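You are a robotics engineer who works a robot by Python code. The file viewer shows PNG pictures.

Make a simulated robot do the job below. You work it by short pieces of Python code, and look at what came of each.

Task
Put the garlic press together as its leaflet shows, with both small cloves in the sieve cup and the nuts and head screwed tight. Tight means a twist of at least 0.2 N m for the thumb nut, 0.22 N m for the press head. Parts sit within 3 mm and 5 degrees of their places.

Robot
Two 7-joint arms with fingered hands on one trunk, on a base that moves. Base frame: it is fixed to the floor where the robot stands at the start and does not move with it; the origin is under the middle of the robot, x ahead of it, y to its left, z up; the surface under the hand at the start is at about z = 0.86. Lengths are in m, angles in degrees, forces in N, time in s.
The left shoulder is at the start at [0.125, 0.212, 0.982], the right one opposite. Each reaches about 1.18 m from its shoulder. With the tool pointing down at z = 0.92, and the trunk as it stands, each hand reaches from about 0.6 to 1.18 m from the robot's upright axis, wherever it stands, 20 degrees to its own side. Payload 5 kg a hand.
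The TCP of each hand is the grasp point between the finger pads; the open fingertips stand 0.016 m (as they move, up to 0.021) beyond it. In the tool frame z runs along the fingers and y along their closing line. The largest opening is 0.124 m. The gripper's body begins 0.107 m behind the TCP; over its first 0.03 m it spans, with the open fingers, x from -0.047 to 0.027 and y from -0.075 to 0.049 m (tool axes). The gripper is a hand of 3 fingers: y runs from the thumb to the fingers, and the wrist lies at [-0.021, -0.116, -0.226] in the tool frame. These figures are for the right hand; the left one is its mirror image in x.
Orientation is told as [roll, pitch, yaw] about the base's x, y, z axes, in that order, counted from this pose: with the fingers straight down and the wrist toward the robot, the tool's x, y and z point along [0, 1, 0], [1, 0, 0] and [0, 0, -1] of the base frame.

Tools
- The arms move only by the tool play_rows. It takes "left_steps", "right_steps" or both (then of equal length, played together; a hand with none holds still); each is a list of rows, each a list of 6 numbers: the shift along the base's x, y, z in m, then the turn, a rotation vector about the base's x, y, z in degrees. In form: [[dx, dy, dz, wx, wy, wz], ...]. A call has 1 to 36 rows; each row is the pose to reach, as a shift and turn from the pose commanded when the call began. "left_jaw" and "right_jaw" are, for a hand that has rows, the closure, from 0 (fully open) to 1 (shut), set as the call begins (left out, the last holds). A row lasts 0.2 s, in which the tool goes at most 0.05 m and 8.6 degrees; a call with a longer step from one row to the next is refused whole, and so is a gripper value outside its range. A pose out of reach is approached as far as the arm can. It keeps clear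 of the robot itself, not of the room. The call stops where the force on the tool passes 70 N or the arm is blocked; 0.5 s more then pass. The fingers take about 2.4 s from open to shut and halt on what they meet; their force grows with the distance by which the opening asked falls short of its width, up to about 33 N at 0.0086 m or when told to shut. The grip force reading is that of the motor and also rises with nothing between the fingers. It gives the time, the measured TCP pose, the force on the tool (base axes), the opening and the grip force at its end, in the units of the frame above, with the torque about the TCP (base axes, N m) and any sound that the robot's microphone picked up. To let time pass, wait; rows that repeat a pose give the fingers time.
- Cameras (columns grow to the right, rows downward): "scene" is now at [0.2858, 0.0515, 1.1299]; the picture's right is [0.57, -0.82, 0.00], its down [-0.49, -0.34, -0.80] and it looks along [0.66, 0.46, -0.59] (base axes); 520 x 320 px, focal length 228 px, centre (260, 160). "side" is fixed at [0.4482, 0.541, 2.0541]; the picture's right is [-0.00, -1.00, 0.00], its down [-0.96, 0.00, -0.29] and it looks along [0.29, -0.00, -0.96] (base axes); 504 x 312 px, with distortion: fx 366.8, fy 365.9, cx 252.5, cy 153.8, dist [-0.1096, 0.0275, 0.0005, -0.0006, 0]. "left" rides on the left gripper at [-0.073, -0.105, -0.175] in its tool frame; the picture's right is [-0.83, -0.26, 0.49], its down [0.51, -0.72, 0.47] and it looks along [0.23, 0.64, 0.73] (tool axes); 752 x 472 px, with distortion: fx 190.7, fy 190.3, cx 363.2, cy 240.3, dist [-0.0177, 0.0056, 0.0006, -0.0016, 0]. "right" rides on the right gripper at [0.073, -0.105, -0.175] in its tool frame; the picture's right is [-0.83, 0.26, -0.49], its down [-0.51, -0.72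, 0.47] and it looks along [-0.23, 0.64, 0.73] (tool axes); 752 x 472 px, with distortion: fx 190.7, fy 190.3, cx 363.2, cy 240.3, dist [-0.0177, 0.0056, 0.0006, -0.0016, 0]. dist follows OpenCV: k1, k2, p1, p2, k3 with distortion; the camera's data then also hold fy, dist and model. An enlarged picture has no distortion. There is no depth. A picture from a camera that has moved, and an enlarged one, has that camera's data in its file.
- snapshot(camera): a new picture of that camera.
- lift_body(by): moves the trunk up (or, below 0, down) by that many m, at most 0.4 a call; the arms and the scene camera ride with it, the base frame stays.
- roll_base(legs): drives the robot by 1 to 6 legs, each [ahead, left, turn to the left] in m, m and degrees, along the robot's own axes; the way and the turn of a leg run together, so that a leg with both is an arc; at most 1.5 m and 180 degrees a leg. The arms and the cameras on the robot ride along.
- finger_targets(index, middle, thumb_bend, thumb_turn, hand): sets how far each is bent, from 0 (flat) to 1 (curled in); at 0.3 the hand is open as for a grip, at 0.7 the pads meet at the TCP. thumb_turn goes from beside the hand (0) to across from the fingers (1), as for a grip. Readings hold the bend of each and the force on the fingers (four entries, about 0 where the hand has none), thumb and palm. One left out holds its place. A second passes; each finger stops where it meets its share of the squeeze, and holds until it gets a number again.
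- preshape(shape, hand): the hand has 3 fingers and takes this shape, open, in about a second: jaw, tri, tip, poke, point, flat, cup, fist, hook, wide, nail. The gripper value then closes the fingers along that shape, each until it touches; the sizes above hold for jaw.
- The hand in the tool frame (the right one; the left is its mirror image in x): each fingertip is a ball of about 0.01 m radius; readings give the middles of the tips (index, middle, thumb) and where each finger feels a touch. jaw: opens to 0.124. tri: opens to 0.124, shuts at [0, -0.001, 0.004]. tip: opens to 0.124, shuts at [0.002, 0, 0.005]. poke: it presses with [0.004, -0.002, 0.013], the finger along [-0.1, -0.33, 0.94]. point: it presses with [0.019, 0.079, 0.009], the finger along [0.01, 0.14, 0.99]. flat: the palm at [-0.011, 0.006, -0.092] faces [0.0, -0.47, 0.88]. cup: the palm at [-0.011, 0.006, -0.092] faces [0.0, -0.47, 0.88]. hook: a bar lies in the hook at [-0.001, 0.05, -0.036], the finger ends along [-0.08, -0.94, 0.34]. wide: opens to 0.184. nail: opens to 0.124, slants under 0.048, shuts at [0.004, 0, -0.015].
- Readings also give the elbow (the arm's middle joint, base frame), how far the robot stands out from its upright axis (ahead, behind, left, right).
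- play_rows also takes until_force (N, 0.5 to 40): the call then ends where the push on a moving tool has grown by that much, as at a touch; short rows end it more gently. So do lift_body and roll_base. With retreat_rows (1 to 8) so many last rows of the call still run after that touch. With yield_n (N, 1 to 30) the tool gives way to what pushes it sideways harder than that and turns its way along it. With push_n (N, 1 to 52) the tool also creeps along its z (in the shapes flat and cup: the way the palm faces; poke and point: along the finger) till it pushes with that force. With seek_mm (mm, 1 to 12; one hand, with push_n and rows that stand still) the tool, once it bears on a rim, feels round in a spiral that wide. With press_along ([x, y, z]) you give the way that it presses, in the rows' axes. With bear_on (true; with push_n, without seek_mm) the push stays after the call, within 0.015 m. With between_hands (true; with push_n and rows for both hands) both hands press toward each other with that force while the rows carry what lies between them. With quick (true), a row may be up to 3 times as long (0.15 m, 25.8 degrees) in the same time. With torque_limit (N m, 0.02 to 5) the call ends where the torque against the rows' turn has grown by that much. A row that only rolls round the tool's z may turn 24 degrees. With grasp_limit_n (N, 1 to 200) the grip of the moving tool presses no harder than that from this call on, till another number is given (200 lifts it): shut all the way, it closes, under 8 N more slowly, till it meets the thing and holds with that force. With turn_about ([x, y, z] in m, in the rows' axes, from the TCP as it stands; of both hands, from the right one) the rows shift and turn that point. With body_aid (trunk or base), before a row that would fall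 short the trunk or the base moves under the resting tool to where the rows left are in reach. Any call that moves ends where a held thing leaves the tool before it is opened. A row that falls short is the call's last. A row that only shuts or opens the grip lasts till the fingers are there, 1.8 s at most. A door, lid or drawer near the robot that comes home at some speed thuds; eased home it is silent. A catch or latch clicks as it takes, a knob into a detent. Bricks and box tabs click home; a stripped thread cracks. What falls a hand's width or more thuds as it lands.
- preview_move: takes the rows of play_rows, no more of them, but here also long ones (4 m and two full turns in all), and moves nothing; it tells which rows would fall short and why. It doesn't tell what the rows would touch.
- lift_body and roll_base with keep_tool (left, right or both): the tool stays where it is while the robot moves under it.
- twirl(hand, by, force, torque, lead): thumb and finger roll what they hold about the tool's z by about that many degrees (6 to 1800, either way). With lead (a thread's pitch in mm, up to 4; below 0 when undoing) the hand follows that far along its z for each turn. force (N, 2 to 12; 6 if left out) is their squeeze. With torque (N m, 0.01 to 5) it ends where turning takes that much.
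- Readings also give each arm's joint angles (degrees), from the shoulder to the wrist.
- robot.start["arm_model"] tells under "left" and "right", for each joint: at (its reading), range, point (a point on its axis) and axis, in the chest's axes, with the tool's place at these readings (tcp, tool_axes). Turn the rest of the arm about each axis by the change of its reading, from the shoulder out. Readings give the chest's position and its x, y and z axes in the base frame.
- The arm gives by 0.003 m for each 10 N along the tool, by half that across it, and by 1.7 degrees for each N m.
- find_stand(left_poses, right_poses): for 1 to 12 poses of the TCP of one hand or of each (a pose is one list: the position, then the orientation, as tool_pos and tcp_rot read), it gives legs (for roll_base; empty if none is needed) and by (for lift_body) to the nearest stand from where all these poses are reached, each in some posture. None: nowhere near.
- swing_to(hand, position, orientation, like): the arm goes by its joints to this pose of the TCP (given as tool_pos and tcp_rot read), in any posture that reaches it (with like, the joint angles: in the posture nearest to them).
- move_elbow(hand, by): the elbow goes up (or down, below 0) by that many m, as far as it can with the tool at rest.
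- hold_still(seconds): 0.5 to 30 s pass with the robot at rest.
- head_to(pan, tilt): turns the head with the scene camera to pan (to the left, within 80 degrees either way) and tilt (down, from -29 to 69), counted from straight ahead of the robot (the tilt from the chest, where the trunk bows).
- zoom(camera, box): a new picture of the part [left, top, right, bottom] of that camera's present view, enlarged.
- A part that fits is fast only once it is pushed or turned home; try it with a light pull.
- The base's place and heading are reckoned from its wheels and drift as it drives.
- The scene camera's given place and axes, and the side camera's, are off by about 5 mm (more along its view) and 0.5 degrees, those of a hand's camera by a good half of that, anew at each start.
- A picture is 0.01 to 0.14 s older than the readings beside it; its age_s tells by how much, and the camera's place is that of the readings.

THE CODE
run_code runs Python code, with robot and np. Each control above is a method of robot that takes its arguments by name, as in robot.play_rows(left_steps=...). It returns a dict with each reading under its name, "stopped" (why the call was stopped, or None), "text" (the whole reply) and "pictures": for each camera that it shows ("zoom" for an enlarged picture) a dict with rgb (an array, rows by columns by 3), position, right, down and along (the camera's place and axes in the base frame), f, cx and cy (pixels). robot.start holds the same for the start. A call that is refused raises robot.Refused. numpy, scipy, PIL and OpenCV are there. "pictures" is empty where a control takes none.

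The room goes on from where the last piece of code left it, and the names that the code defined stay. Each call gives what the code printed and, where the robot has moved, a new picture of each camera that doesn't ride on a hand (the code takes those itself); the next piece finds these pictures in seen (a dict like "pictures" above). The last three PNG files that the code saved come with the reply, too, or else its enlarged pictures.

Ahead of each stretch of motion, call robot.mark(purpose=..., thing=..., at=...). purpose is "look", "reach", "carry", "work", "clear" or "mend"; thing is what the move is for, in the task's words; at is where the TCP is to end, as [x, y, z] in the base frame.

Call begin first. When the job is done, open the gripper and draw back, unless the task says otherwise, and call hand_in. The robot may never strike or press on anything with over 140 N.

Request:
begin()

```text
The code runs in /workdir/runs/start0.
time: 0.0
left_tool_pos: [0.4001, 0.6217, 1.1587]
left_tcp_rot: [0.0, 0.0, 0.0]
left_contact_force: [0.8, -0.7, 0.2]
left_moment: [-0.01, -0.02, -0.01]
left_grip_width: 0.1237
left_grasp_force: 0.0
left_shape: jaw
left_bend: [0.3, 0.3, 0.3, 0.97]
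left_finger forces: [0.1, 0.0, 0.0, 0.1, 0.0, 0.0]
left_fingertips: [[-0.0083, 0.0711, 0.0042], [0.0157, 0.0705, 0.0055], [-0.0002, -0.0721, 0.0025]]
left_joint angles: [-26.0, 82.7, 131.2, 106.2, 99.9, -115.2, 11.8]
left_elbow: [0.0857, 0.6917, 0.9898]
right_tool_pos: [0.6892, 0.075, 1.0846]
right_tcp_rot: [0.1, 0.0, -0.1]
right_contact_force: [0.6, -0.9, 0.0]
right_moment: [-0.02, -0.02, 0.01]
right_grip_width: 0.1235
right_grasp_force: 0.0
right_shape: jaw
right_bend: [0.3, 0.3, 0.3, 0.97]
right_finger forces: [0.0, 0.0, 0.1, 0.0, 0.1, 0.1]
right_fingertips: [[0.0087, 0.0707, 0.0033], [-0.0148, 0.0716, 0.0048], [-0.0002, -0.0727, 0.0022]]
right_joint angles: [142.9, 18.1, -60.4, 105.2, 70.1, -115.2, 76.2]
right_elbow: [0.5755, -0.3288, 1.0914]
trunk travel left (down, up): [-0.175, 0.388]
robot x, y, heading: [0.0028, 0.0007, -0.1]
stands out: [0.785, 0.305, 0.769, 0.414]
chest position: [0.11, -0.0002, 0.9939]
chest axes: [[0.7503, 0.0, -0.6611], [0.0, 1.0, 0.0], [0.6611, 0.0, 0.7503]]
head pan, tilt: [34.9, 36.5]
at 0 s; pictures: scene, side
```

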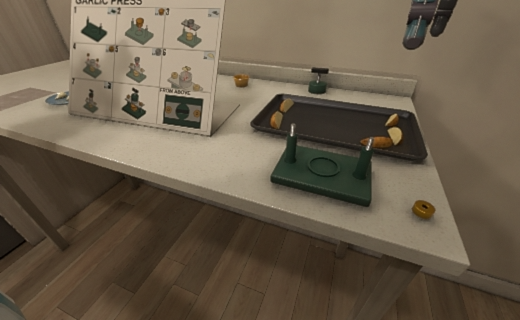

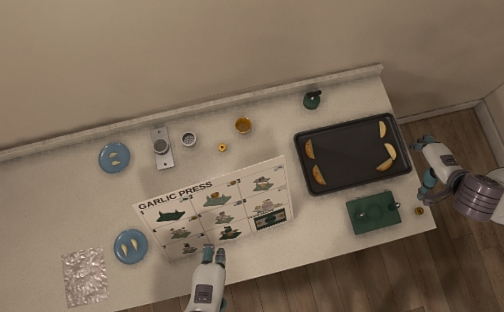

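```python
from PIL import Image
import cv2, json
def save(p,name,scale=1):
    im=Image.fromarray(np.asarray(p['rgb']).astype('uint8'))
    if scale!=1: im=im.resize((int(im.width*scale),int(im.height*scale)),Image.LANCZOS)
    im.save(name); return im
print(robot.start.keys())
print(robot.start['arm_model'])
for k,p in robot.start['pictures'].items(): print(k,{a:b for a,b in p.items() if a!='rgb'})
z=robot.zoom(camera='scene',box=[60,0,235,140]); print(z['text']); p=z['pictures']['zoom']; print(p['rgb'].shape,{a:b for a,b in p.items() if a!='rgb'}); save(p,'a.png')
z=robot.zoom(camera='side',box=[125,145,305,270]); save(z['pictures']['zoom'],'b.png')
z=robot.zoom(camera='side',box=[90,100,270,200]); save(z['pictures']['zoom'],'c.png')
```

```text
dict_keys(['stopped', 'text', 'time', 'left_tool_pos', 'left_tcp_rot', 'left_contact_force', 'left_moment', 'left_grip_width', 'left_grasp_force', 'left_shape', 'left_bend', 'left_finger forces', 'left_fingertips', 'left_joint angles', 'left_elbow', 'right_tool_pos', 'right_tcp_rot', 'right_contact_force', 'right_moment', 'right_grip_width', 'right_grasp_force', 'right_shape', 'right_bend', 'right_finger forces', 'right_fingertips', 'right_joint angles', 'right_elbow', 'trunk travel left (down, up)', 'robot x, y, heading', 'stands out', 'chest position', 'chest axes', 'head pan, tilt', 'pictures', 'arm_model'])
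{'left': {'at': [-26.04, 82.75, 131.2, 106.16, 99.92, -115.17, 11.77], 'range': [[-66.0, 170.0], [-23.0, 147.0], [-147.0, 147.0], [2.0, 144.0], [-164.0, 164.0], [-115.0, 115.0], [-172.0, 172.0]], 'point': [[0.02, 0.1279, 0.0], [0.02, 0.2117, 0.0], [0.012, 0.3541, -0.0163], [-0.016, 0.6897, -0.0198], [-0.0542, 0.6988, 0.1206], [-0.1258, 0.6433, 0.4069], [-0.0719, 0.6433, 0.3959]], 'axis': [[0.0, -1.0, 0.0], [0.8985, 0.0, -0.4391], [0.0554, -0.992, 0.1134], [0.9629, 0.0832, 0.2567], [0.2382, 0.1848, -0.9535], [-0.041, -0.9789, -0.2], [-0.9795, -0.0001, 0.2013]], 'slides': [False, False, False, False, False, False, False], 'tcp': [0.1102, 0.6219, 0.3143], 'tool_axes': [[0.0, 1.0, 0.0001], [0.7502, 0.0, 0.6612], [0.6612, 0.0001, -0.7502]]}, 'right': {'at': [142.91, 18.14, -60.38, 105.19, 70.08, -115.16, 76.17], 'range': [[-66.0, 170.0], [-23.0, 147.0], [-147.0, 147.0], [2.0, 144.0], [-164.0, 164.0], [-115.0, 115.0], [-172.0, 172.0]], 'point': [[0.02, -0.128, 0.0], [0.02, -0.2117, 0.0], [0.1022, -0.2564, 0.1088], [0.2859, -0.331, 0.3811], [0.2508, -0.2099, 0.4542], [0.1388, 0.054, 0.5436], [0.1927, 0.054, 0.5325]], 'axis': [[0.0, -1.0, 0.0], [0.7977, 0.0, -0.6031], [0.5731, -0.3114, 0.758], [-0.7863, -0.4696, 0.4015], [-0.373, 0.8788, 0.2975], [0.1952, -0.2391, 0.9512], [0.9796, 0.0, -0.201]], 'slides': [False, False, False, False, False, False, False], 'tcp': [0.3748, 0.0754, 0.451], 'tool_axes': [[0.0, 1.0, 0.0001], [0.7501, -0.0001, 0.6614], [0.6614, 0.0, -0.7501]]}}
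scene {'position': array([0.2858, 0.0515, 1.1299]), 'right': array([ 0.5716, -0.8205,  0.    ]), 'down': array([-0.4875, -0.3396, -0.8044]), 'along': array([ 0.66  ,  0.4598, -0.5941]), 'f': 228.3, 'cx': 260.0, 'cy': 160.0, 'age_s': 0.048}
right {'position': array([0.5851, 0.1485, 1.2604]), 'right': array([ 0.2615, -0.8302,  0.4924]), 'down': array([-0.7217, -0.5069, -0.4713]), 'along': array([ 0.6409, -0.2321, -0.7317]), 'f': 190.7, 'cx': 363.2, 'cy': 240.3, 'fy': 190.3, 'dist': array([-0.0177,  0.0056,  0.0006, -0.0016,  0.    ]), 'model': 'radial', 'age_s': 0.046}
left {'position': array([0.2957, 0.5484, 1.3337]), 'right': array([-0.262 , -0.8294, -0.4935]), 'down': array([-0.7215,  0.5079, -0.4706]), 'along': array([ 0.641 ,  0.2328, -0.7314]), 'f': 190.7, 'cx': 363.2, 'cy': 240.3, 'fy': 190.3, 'dist': array([-0.0177,  0.0056,  0.0006, -0.0016,  0.    ]), 'model': 'radial', 'age_s': 0.02}
side {'position': array([0.4482, 0.541 , 2.0541]), 'right': array([-0.0011, -1.    ,  0.    ]), 'down': array([-0.9579,  0.0011, -0.2871]), 'along': array([ 2.871e-01, -3.000e-04, -9.579e-01]), 'f': 366.8, 'cx': 252.5, 'cy': 153.8, 'fy': 365.9, 'dist': array([-0.1096,  0.0275,  0.0005, -0.0006,  0.    ]), 'model': 'radial', 'age_s': 0.04}
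2.29 times; it has an f, cx and cy of its own
(320, 520, 3) {'position': array([0.2858, 0.0515, 1.1299]), 'right': array([ 0.5716, -0.8205,  0.    ]), 'down': array([-0.4875, -0.3396, -0.8044]), 'along': array([ 0.66  ,  0.4598, -0.5941]), 'f': 521.9, 'cx': 517.1, 'cy': 365.7, 'age_s': 0.048}
at 0 s; pictures: a.png, b.png, c.png
```

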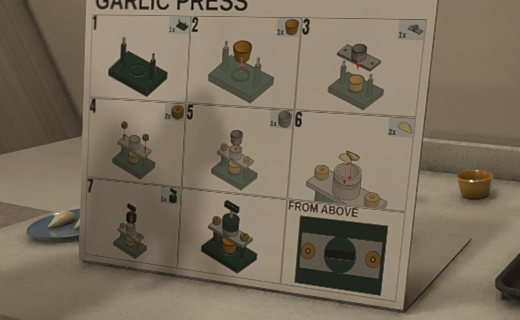

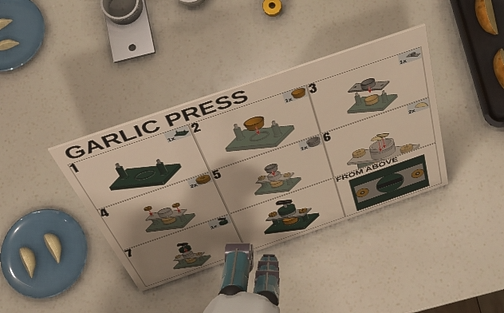

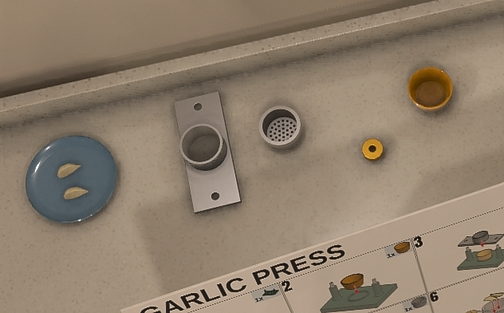

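```python
def Z(cam,box,name=None,scale=1):
    z=robot.zoom(camera=cam,box=box); p=z['pictures']['zoom']
    if name: save(p,name,scale)
    return p
def montage(ps,name,cols=2,scale=1):
    ims=[np.asarray(p['rgb'] if isinstance(p,dict) else p).astype('uint8') for p in ps]
    h=max(i.shape[0] for i in ims); w=max(i.shape[1] for i in ims)
    rows=(len(ims)+cols-1)//cols
    M=np.zeros((rows*h,cols*w,3),'uint8')
    for k,i in enumerate(ims):
        M[(k//cols)*h:(k//cols)*h+i.shape[0],(k%cols)*w:(k%cols)*w+i.shape[1]]=i
    im=Image.fromarray(M)
    if scale!=1: im=im.resize((int(im.width*scale),int(im.height*scale)),Image.LANCZOS)
    im.save(name)
ps=[Z('scene',b) for b in ([70,3,150,53],[140,3,220,53],[70,42,150,92],[140,46,220,96])]
montage(ps,'a.png',2,1.5)
ps=[Z('scene',b) for b in ([65,76,145,126],[135,82,215,132],[100,78,170,126])]
montage(ps,'b.png',2,1.5)
```

```text
at 0 s; pictures: a.png, b.png
```

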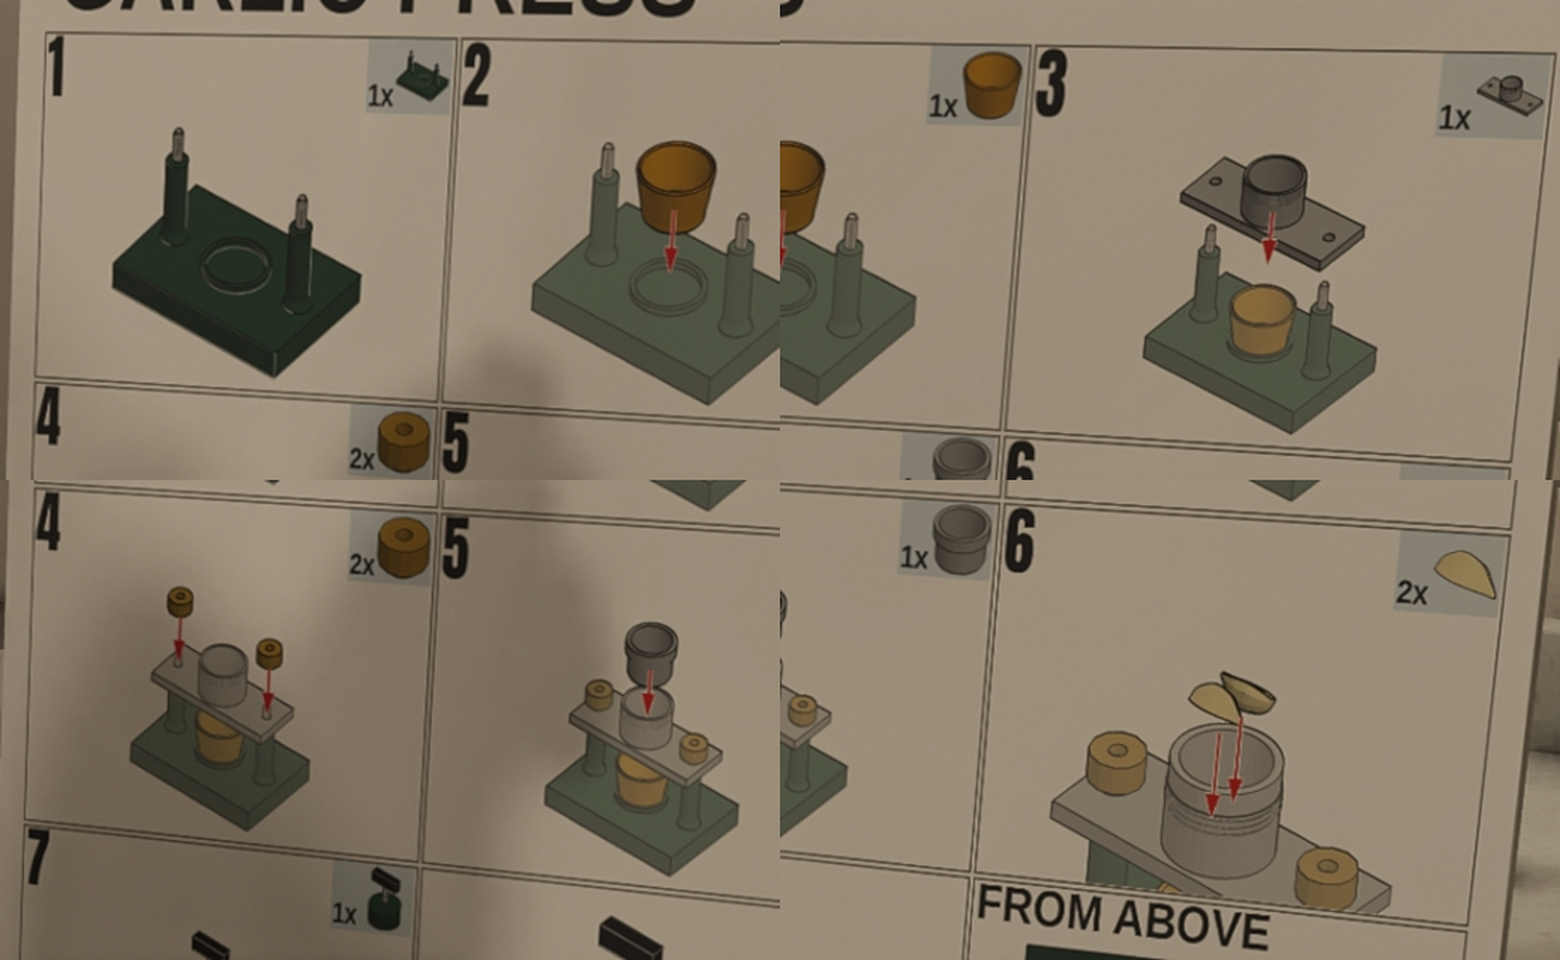

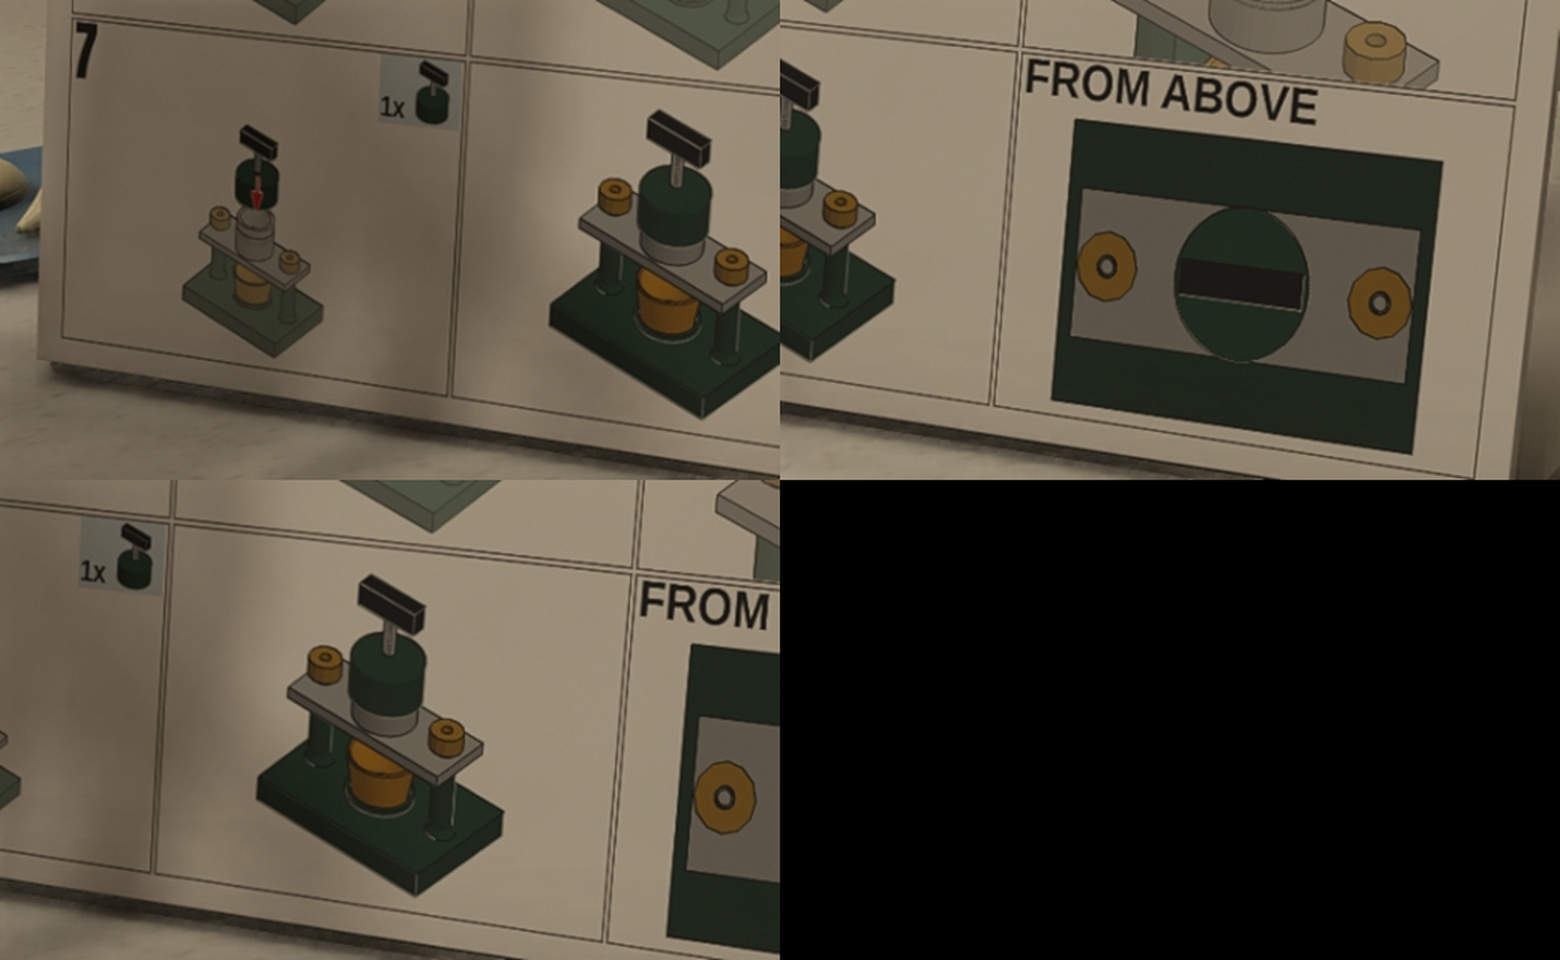

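```python
S={}
for c in ['left','right','scene','side']:
    S[c]=robot.snapshot(camera=c)['pictures'][c]
montage([S['left'],S['right']],'a.png',1,1.5)
A={}
A['base']=Z('side',[340,180,430,236]);A['head']=Z('side',[270,75,354,127]);A['bowl']=Z('side',[185,110,269,162]);A['bridge']=Z('side',[130,120,214,172]);A['small']=Z('side',[74,132,158,184]);A['big']=Z('side',[90,220,174,272])
montage(list(A.values()),'b.png',2,1.5)
B={}
B['base']=Z('scene',[260,115,400,210]);B['head']=Z('scene',[275,50,362,104]);B['bowl']=Z('scene',[200,55,287,109]);B['nut']=Z('scene',[380,180,467,234]);B['big']=Z('scene',[15,70,102,124])
montage(list(B.values()),'c.png',2,1.5)
```

```text
at 0 s; pictures: a.png, b.png, c.png
```

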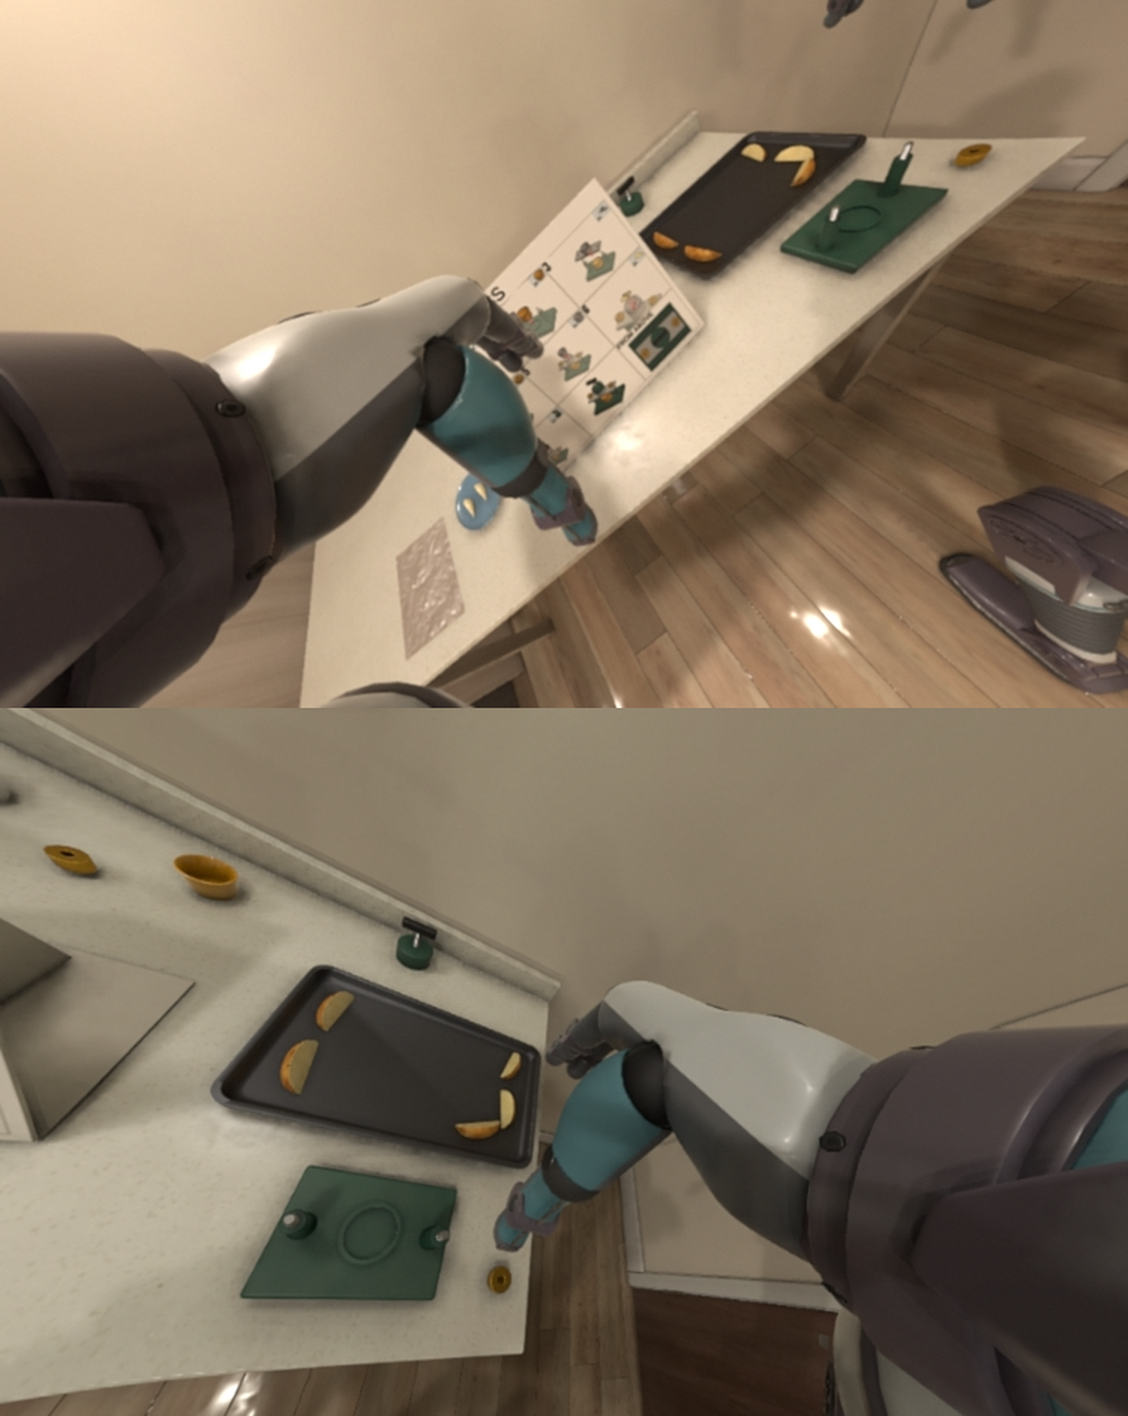

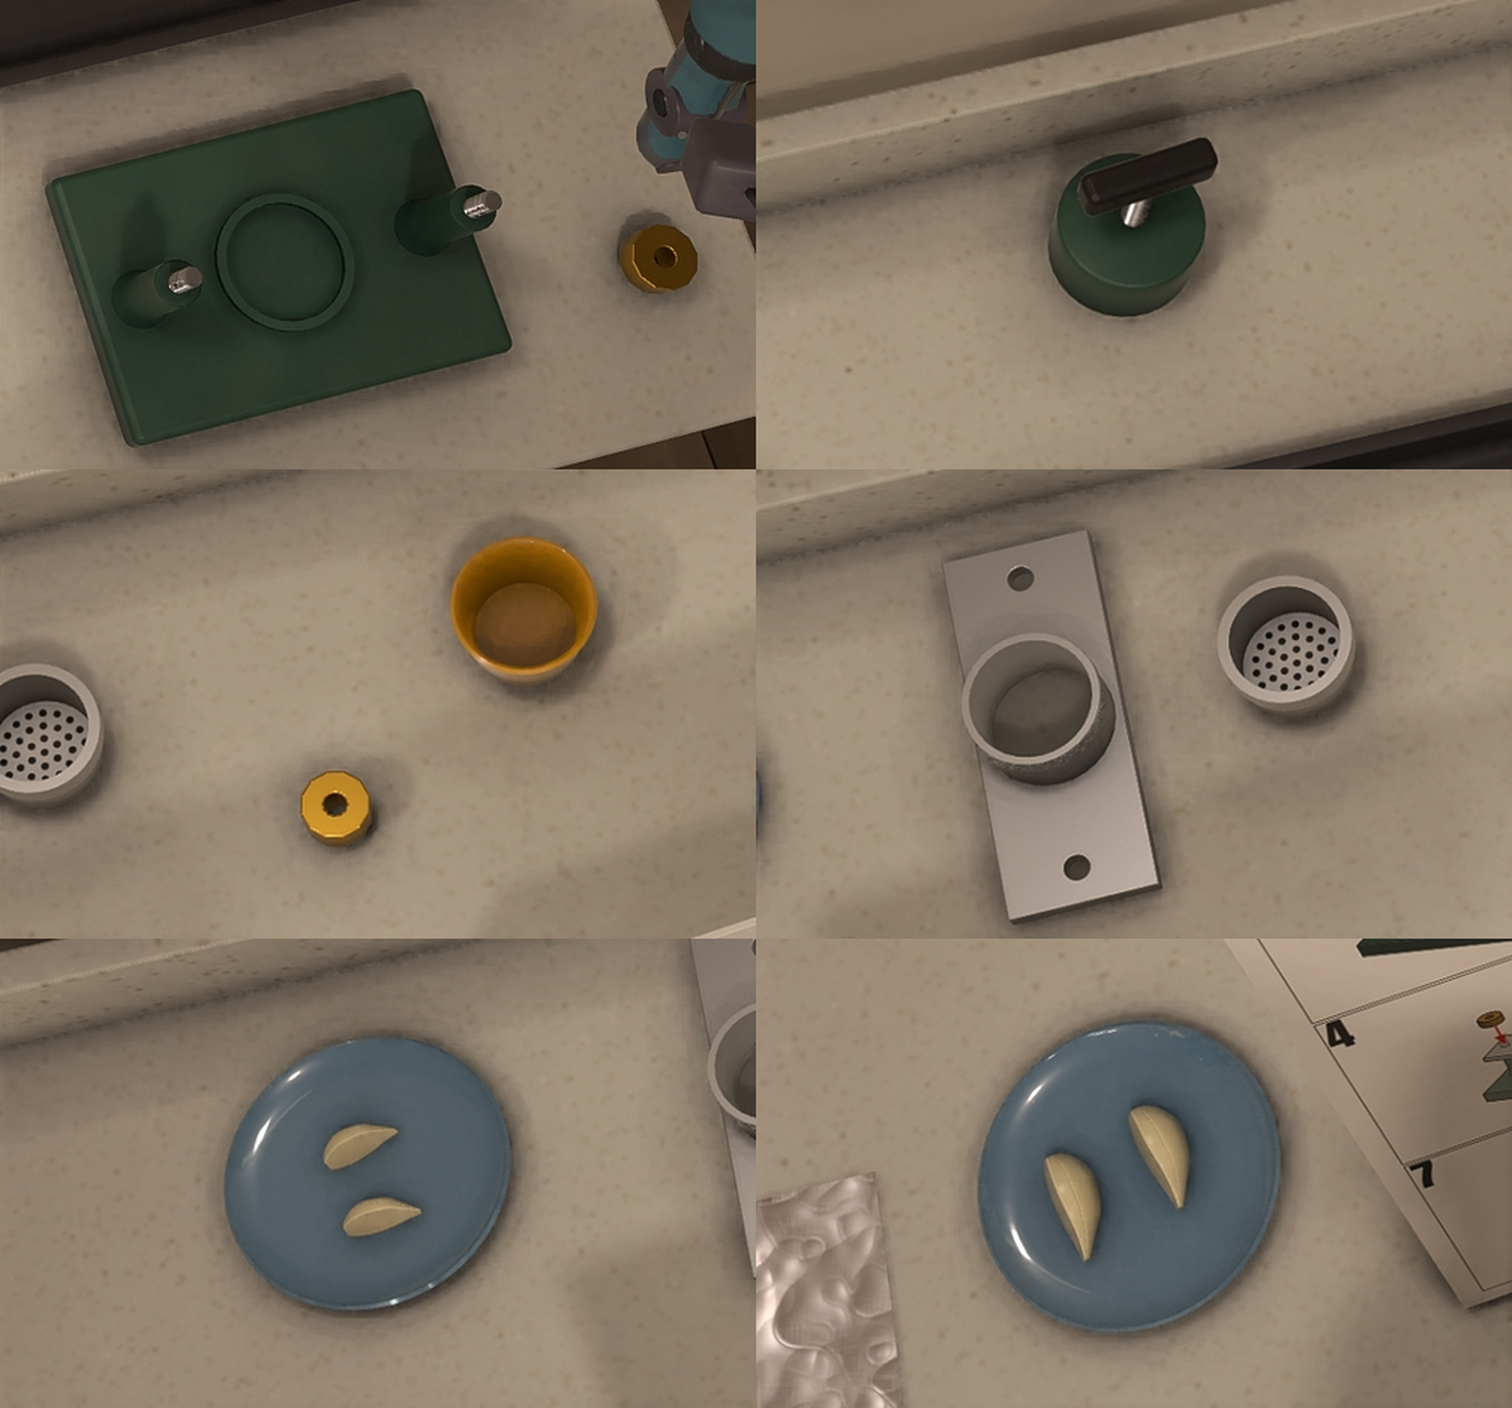

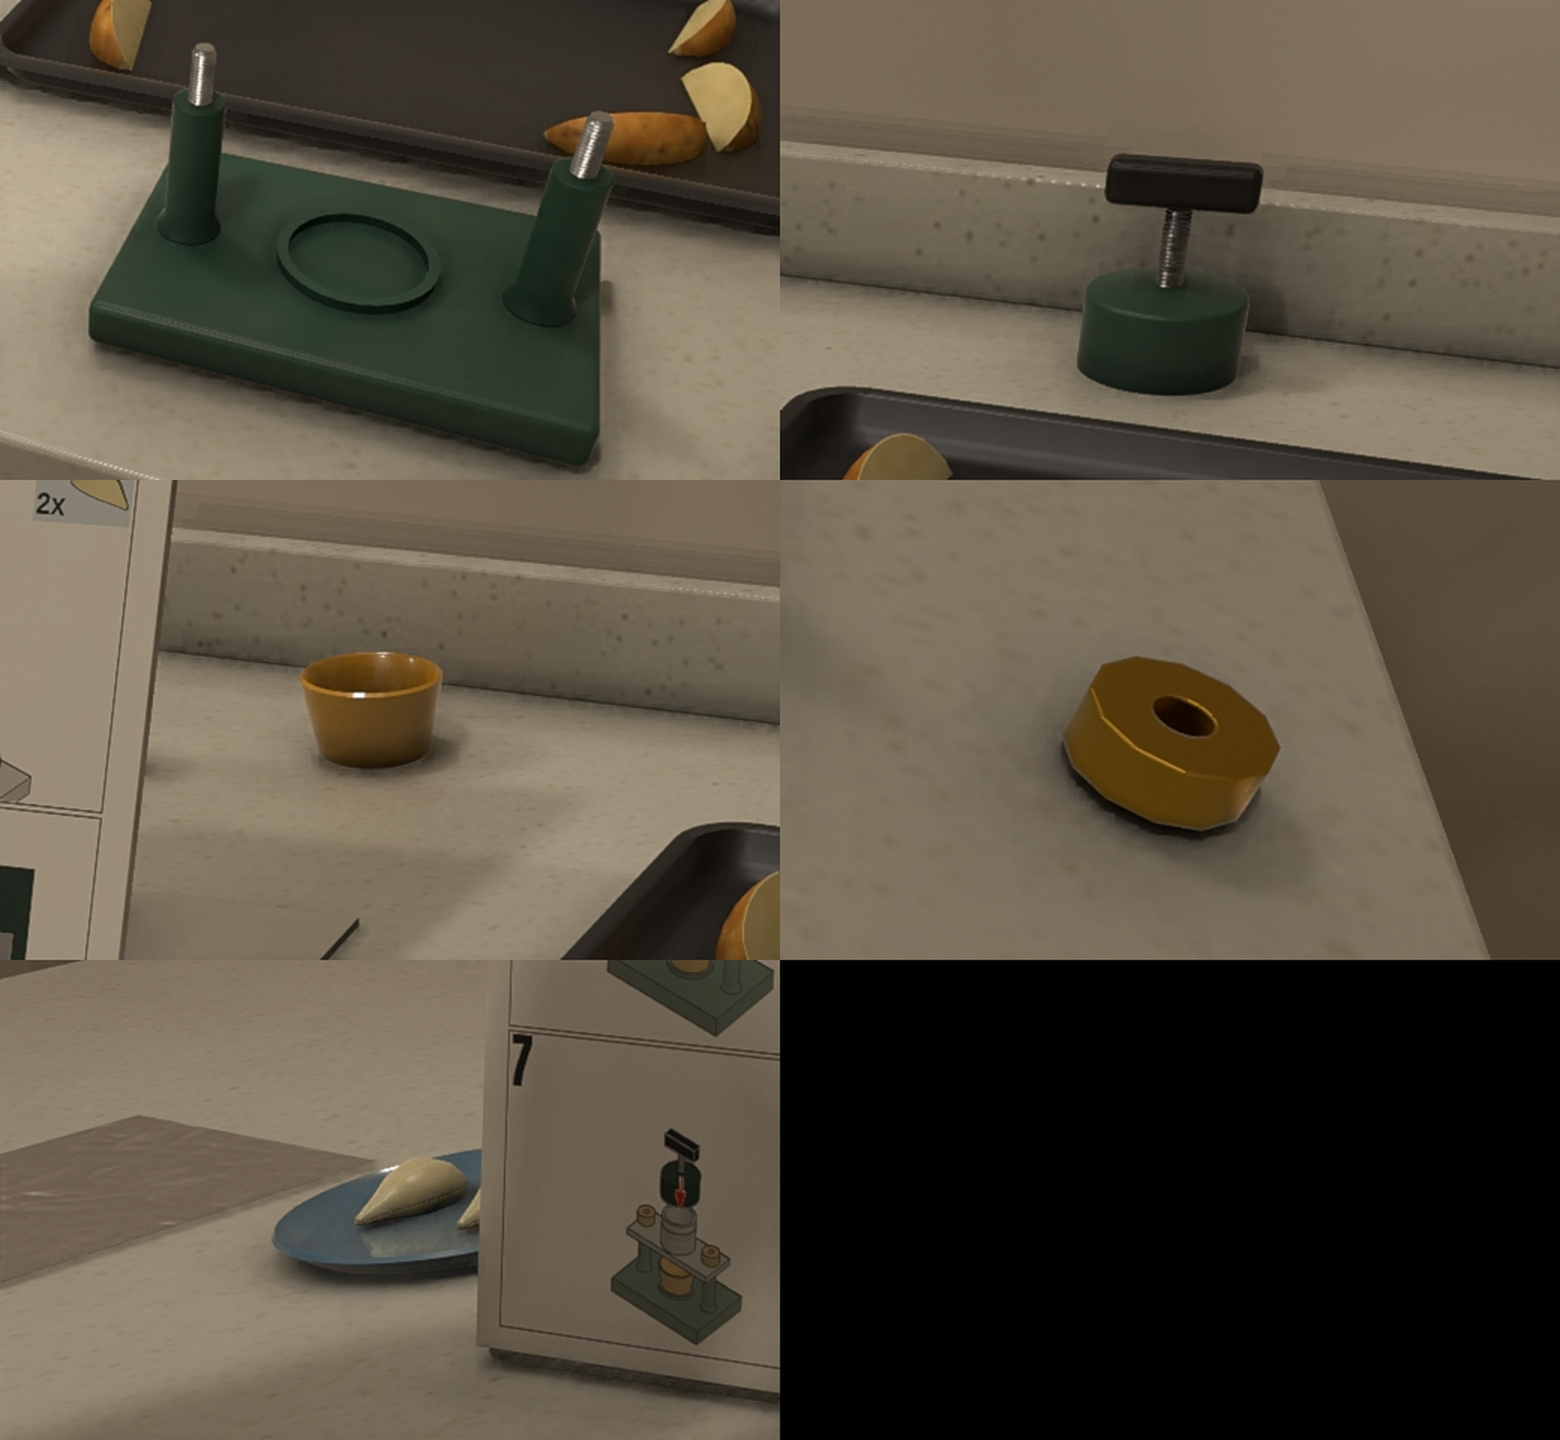

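```python
from scipy.spatial.transform import Rotation as Rot
from scipy.optimize import least_squares
np.set_printoptions(precision=4,suppress=True,linewidth=160)
def Kd(p):
    K=np.array([[p['f'],0,p['cx']],[0,p.get('fy',p['f']),p['cy']],[0,0,1.]])
    d=np.array(p['dist'],float) if p.get('dist') is not None else np.zeros(5)
    return K,d
def Rc(p):
    M=np.array([p['right'],p['down'],p['along']],float).T
    u,s,vt=np.linalg.svd(M); return u@vt
def ray(p,uv):
    K,d=Kd(p)
    x=cv2.undistortPointsIter(np.array([[uv]],float),K,d,None,None,(3,100,1e-10))[0,0]
    v=Rc(p)@np.array([x[0],x[1],1.]); return np.array(p['position'],float),v/np.linalg.norm(v)
def onz(p,uv,z):
    o,v=ray(p,uv); return o+v*(z-o[2])/v[2]
def proj(p,X):
    X=np.atleast_2d(np.array(X,float)); K,d=Kd(p)
    Xc=(X-np.array(p['position']))@Rc(p)
    uv,_=cv2.projectPoints(Xc,np.zeros(3),np.zeros(3),K,d); return uv[:,0,:]
def tri(obs):
    Am=np.zeros((3,3));b=np.zeros(3);L=[]
    for p,uv in obs:
        o,v=ray(p,uv);P=np.eye(3)-np.outer(v,v);Am+=P;b+=P@o;L.append((P,o))
    X=np.linalg.solve(Am,b); return X,np.array([np.linalg.norm(P@(X-o)) for P,o in L])
def m(x,y,col,row,w=504,h=312,s=1.5): return (x/s-col*w,y/s-row*h)
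print(A['base']['rgb'].shape,B['base']['rgb'].shape)
ms=lambda x,y,c,r:m(x,y,c,r,520,320)
R_=lambda x,y:(x/1.5,y/1.5-472)
L_=lambda x,y:(x/1.5,y/1.5)
print('studL',tri([(A['base'],m(192,276,0,0)),(B['base'],ms(205,48,0,0)),(S['right'],R_(290,1219)),(S['left'],L_(835,209))]))
print('studR',tri([(A['base'],m(491,201,0,0)),(B['base'],ms(600,117,0,0)),(S['right'],R_(441,1237)),(S['left'],L_(909,144))]))
print('ring',tri([(A['base'],m(286,262,0,0)),(B['base'],ms(358,257,0,0)),(S['right'],R_(370,1233))]))
print('nut1',tri([(A['base'],m(665,257,0,0)),(B['nut'],ms(1185,716,1,1)),(S['right'],R_(500,1280)),(S['left'],L_(974,152))]))
print('bowl',tri([(A['bowl'],m(524,607,0,1)),(B['bowl'],ms(371,674,0,1)),(S['right'],R_(206,873))]))
print('nut2',tri([(A['bowl'],m(335,804,0,1)),(S['right'],R_(66,853))]))
print('headT',tri([(A['head'],m(1150,172,1,0)),(B['head'],ms(1185,163,1,0)),(S['right'],R_(419,924))]))
for n,uv in dict(tableNR=(468,263),).items(): print(n,onz(S['scene'],uv,0.86))
for n,uv in dict(wallR=(381,80),wallL=(0,165),frontR=(436,229),frontL=(130,311),leafTL=(133,205),leafTR=(283,154),leafBR=(292,222),leafBL=(169,262)).items(): print(n,onz(S['side'],uv,0.86))
print('leafTR',tri([(S['side'],(283,154)),(S['left'],L_(595,178))]))
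print('bridge',[onz(A['bridge'],m(*uv,1,1),0.868) for uv in [(1020,577),(1076,866),(944,563),(1086,530),(1159,884),(1009,918)]], onz(A['bridge'],m(1032,698,1,1),0.90))
print('sieve',onz(A['bridge'],m(1285,639,1,1),0.89))
print('cloves',[onz(A['small'],m(*uv,0,2),0.87) for uv in [(324,1160),(397,1130),(344,1224),(420,1211),(367,1173),(225,1180),(512,1165)]])
print('big',[onz(A['big'],m(*uv,1,2),0.87) for uv in [(1050,1155),(1088,1261),(1136,1106),(1180,1208)]])
```

```text
(313, 504, 3) (320, 520, 3)
studL (array([0.5898, 0.2014, 0.9528]), array([0.0044, 0.0042, 0.0004, 0.0009]))
studR (array([0.6161, 0.0871, 0.9555]), array([0.0036, 0.005 , 0.0025, 0.0014]))
ring (array([0.6034, 0.1433, 0.8851]), array([0.0036, 0.0044, 0.0009]))
nut1 (array([ 0.605 , -0.0109,  0.8804]), array([0.0035, 0.0043, 0.002 , 0.0014]))
bowl (array([0.9009, 0.567 , 0.8896]), array([0.0057, 0.0085, 0.0048]))
nut2 (array([0.8271, 0.6433, 0.8729]), array([0.0014, 0.0014]))
headT (array([0.9977, 0.3275, 0.9348]), array([0.0049, 0.0073, 0.0025]))
tableNR [ 0.5568 -0.0729  0.86  ]
wallR [1.0906 0.066  0.86  ]
wallL [0.766  1.4341 0.86  ]
frontR [ 0.5458 -0.065   0.86  ]
frontL [0.2974 0.9202 0.86  ]
leafTL [0.6296 0.9355 0.86  ]
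leafTR [0.8053 0.4369 0.86  ]
leafBR [0.5752 0.4131 0.86  ]
leafBL [0.4482 0.8051 0.86  ]
leafTR (array([0.725 , 0.4553, 1.1252]), array([0.0048, 0.0048]))
bridge [array([0.8834, 0.8642, 0.868 ]), array([0.7671, 0.8346, 0.868 ]), array([0.8893, 0.8943, 0.868 ]), array([0.9029, 0.8399, 0.868 ]), array([0.76  , 0.8027, 0.868 ]), array([0.7468, 0.8585, 0.868 ])] [0.8235 0.8475 0.9   ]
sieve [0.8502 0.7559 0.89  ]
cloves [array([0.7928, 1.0294, 0.87  ]), array([0.805 , 1.0021, 0.87  ]), array([0.7669, 1.0187, 0.87  ]), array([0.7721, 0.9897, 0.87  ]), array([0.7875, 1.012 , 0.87  ]), array([0.7847, 1.0671, 0.87  ]), array([0.7907, 0.9557, 0.87  ])]
big [array([0.5001, 0.9587, 0.87  ]), array([0.4624, 0.9408, 0.87  ]), array([0.5177, 0.9285, 0.87  ]), array([0.4811, 0.9088, 0.87  ])]
at 0 s; pictures: none, as the robot has not moved
```

```python
import inspect
print([a for a in dir(robot) if not a.startswith('_')])
Lp=[[0.79,1.01,0.875,0,0,14],[0.824,0.848,0.89,0,0,-76],[0.85,0.756,0.89,0,0,-76],[0.827,0.643,0.875,0,0,-76],[0.603,0.144,0.97,0,0,0],[0.59,0.2,0.95,0,0,0]]
Rp=[[0.90,0.567,0.88,0,0,80],[0.998,0.3275,0.88,0,0,80],[0.605,-0.011,0.875,0,0,14],[0.603,0.144,0.97,0,0,14],[0.603,0.144,0.9,0,0,14]]
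for l,r in [(Lp,Rp),(Lp,None),(None,Rp)]:
    kw={}
    if l: kw['left_poses']=l
    if r: kw['right_poses']=r
    print(robot.find_stand(**kw)['text'])
Rall=[[0.79,1.01,0.875,0,0,80],[0.824,0.848,0.89,0,0,104],[0.85,0.756,0.89,0,0,104],[0.827,0.643,0.875,0,0,104]]+Rp
print(robot.find_stand(right_poses=Rall)['text'])
p=Z('left',[600,290,752,472],'a.png')
p=Z('right',[0,60,180,320],'b.png')
```

```text
['Refused', 'start']
legs: [[0.15, 0.525, 0.0]]
by: 0.3
legs: [[0.15, 0.3, 0.0]]
by: -0.1
legs: [[0.225, 0.6, 0.0]]
by: 0.0
legs: [[0.225, 0.6, 0.0]]
by: 0.0
at 0 s; pictures: scene, side, a.png, b.png
```

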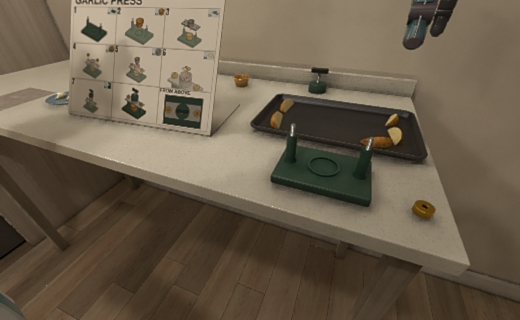

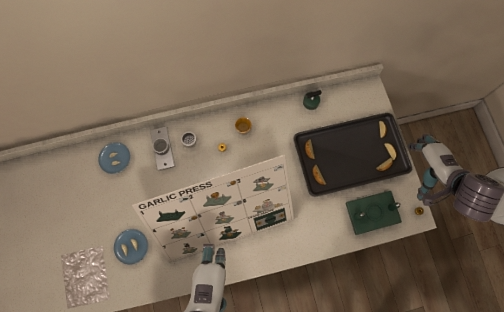

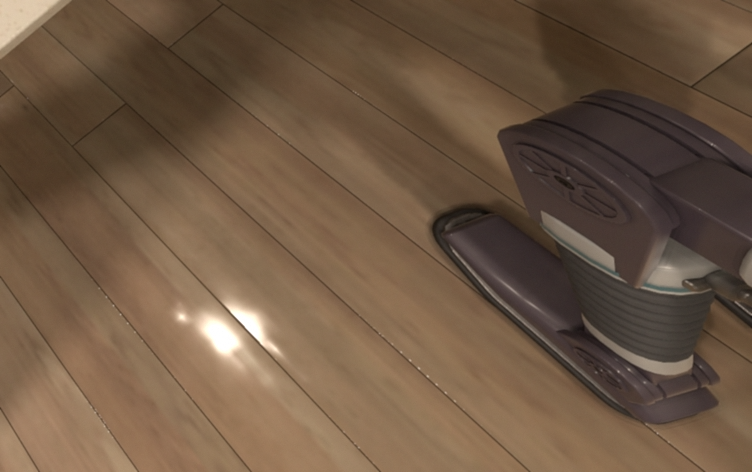

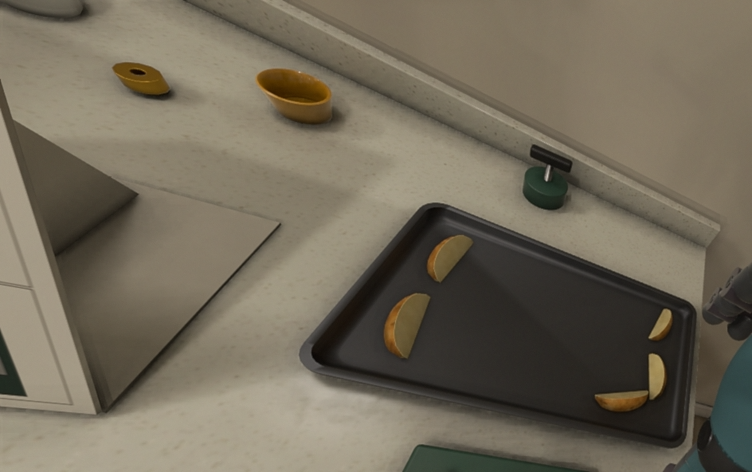

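```python
import time,pickle,os
print(os.cpu_count())
t0=time.time()
P0={}
def tiles(cam,box,nx,ny):
    out=[]
    xs=np.linspace(box[0],box[2],nx+1);ys=np.linspace(box[1],box[3],ny+1)
    for i in range(nx):
        for j in range(ny):
            out.append(Z(cam,[int(xs[i]),int(ys[j]),int(xs[i+1]),int(ys[j+1])]))
    return out
P0['scene']=tiles('scene',[130,55,480,275],3,3)
print(time.time()-t0)
P0['side']=tiles('side',[50,70,450,310],4,4)
P0['right']=tiles('right',[0,60,380,460],2,3)
P0['left']=tiles('left',[330,70,730,400],2,3)
print(time.time()-t0)
for c in P0: print(c,{a:b for a,b in P0[c][0].items() if a!='rgb'})
def ortho(ps,xr,yr,res,z):
    xs=np.arange(xr[1],xr[0],-res); ys=np.arange(yr[1],yr[0],-res)
    X,Y=np.meshgrid(xs,ys,indexing='ij'); W=np.stack([X,Y,np.full_like(X,z)],-1)
    out=np.zeros(X.shape+(3,),'uint8'); best=np.full(X.shape,-1.)
    for p in ps:
        C=(W-np.array(p['position']))@Rc(p)
        zc=np.maximum(C[...,2],1e-3)
        u=p['f']*C[...,0]/zc+p['cx']; v=p.get('fy',p['f'])*C[...,1]/zc+p['cy']
        h,w=p['rgb'].shape[:2]
        mg=np.minimum(np.minimum(u,w-1-u),np.minimum(v,h-1-v)); mg[C[...,2]<0.02]=-1
        im=cv2.remap(np.asarray(p['rgb']).astype('uint8'),u.astype('f4'),v.astype('f4'),cv2.INTER_LINEAR)
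        k=(mg>best)&(mg>=0); out[k]=im[k]; best[k]=mg[k]
    return out,best>=0
O=[ortho(P0[c],(0.4,1.1),(-0.1,0.7),0.001,0.86)[0] for c in P0]
montage(O,'a.png',2,1)
```

```text
2
4.5824689865112305
25.34674072265625
scene {'position': array([0.2858, 0.0515, 1.1299]), 'right': array([ 0.5716, -0.8205,  0.    ]), 'down': array([-0.4875, -0.3396, -0.8044]), 'along': array([ 0.66  ,  0.4598, -0.5941]), 'f': 1001.0, 'cx': 575.6, 'cy': 460.3, 'age_s': 0.048}
side {'position': array([0.4482, 0.541 , 2.0541]), 'right': array([-0.0011, -1.    ,  0.    ]), 'down': array([-0.9579,  0.0011, -0.2871]), 'along': array([ 0.2871, -0.0003, -0.9579]), 'f': 1727.5, 'cx': 990.6, 'cy': 418.7, 'age_s': 0.04}
right {'position': array([0.5851, 0.1485, 1.2604]), 'right': array([ 0.2615, -0.8302,  0.4924]), 'down': array([-0.7217, -0.5069, -0.4713]), 'along': array([ 0.6409, -0.2321, -0.7317]), 'f': 661.8, 'cx': 1298.2, 'cy': 635.1, 'age_s': 0.046}
left {'position': array([0.2957, 0.5484, 1.3337]), 'right': array([-0.262 , -0.8294, -0.4935]), 'down': array([-0.7215,  0.5079, -0.4706]), 'along': array([ 0.641 ,  0.2328, -0.7314]), 'f': 704.3, 'cx': 122.8, 'cy': 668.7, 'age_s': 0.02}
at 0 s; pictures: a.png
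```

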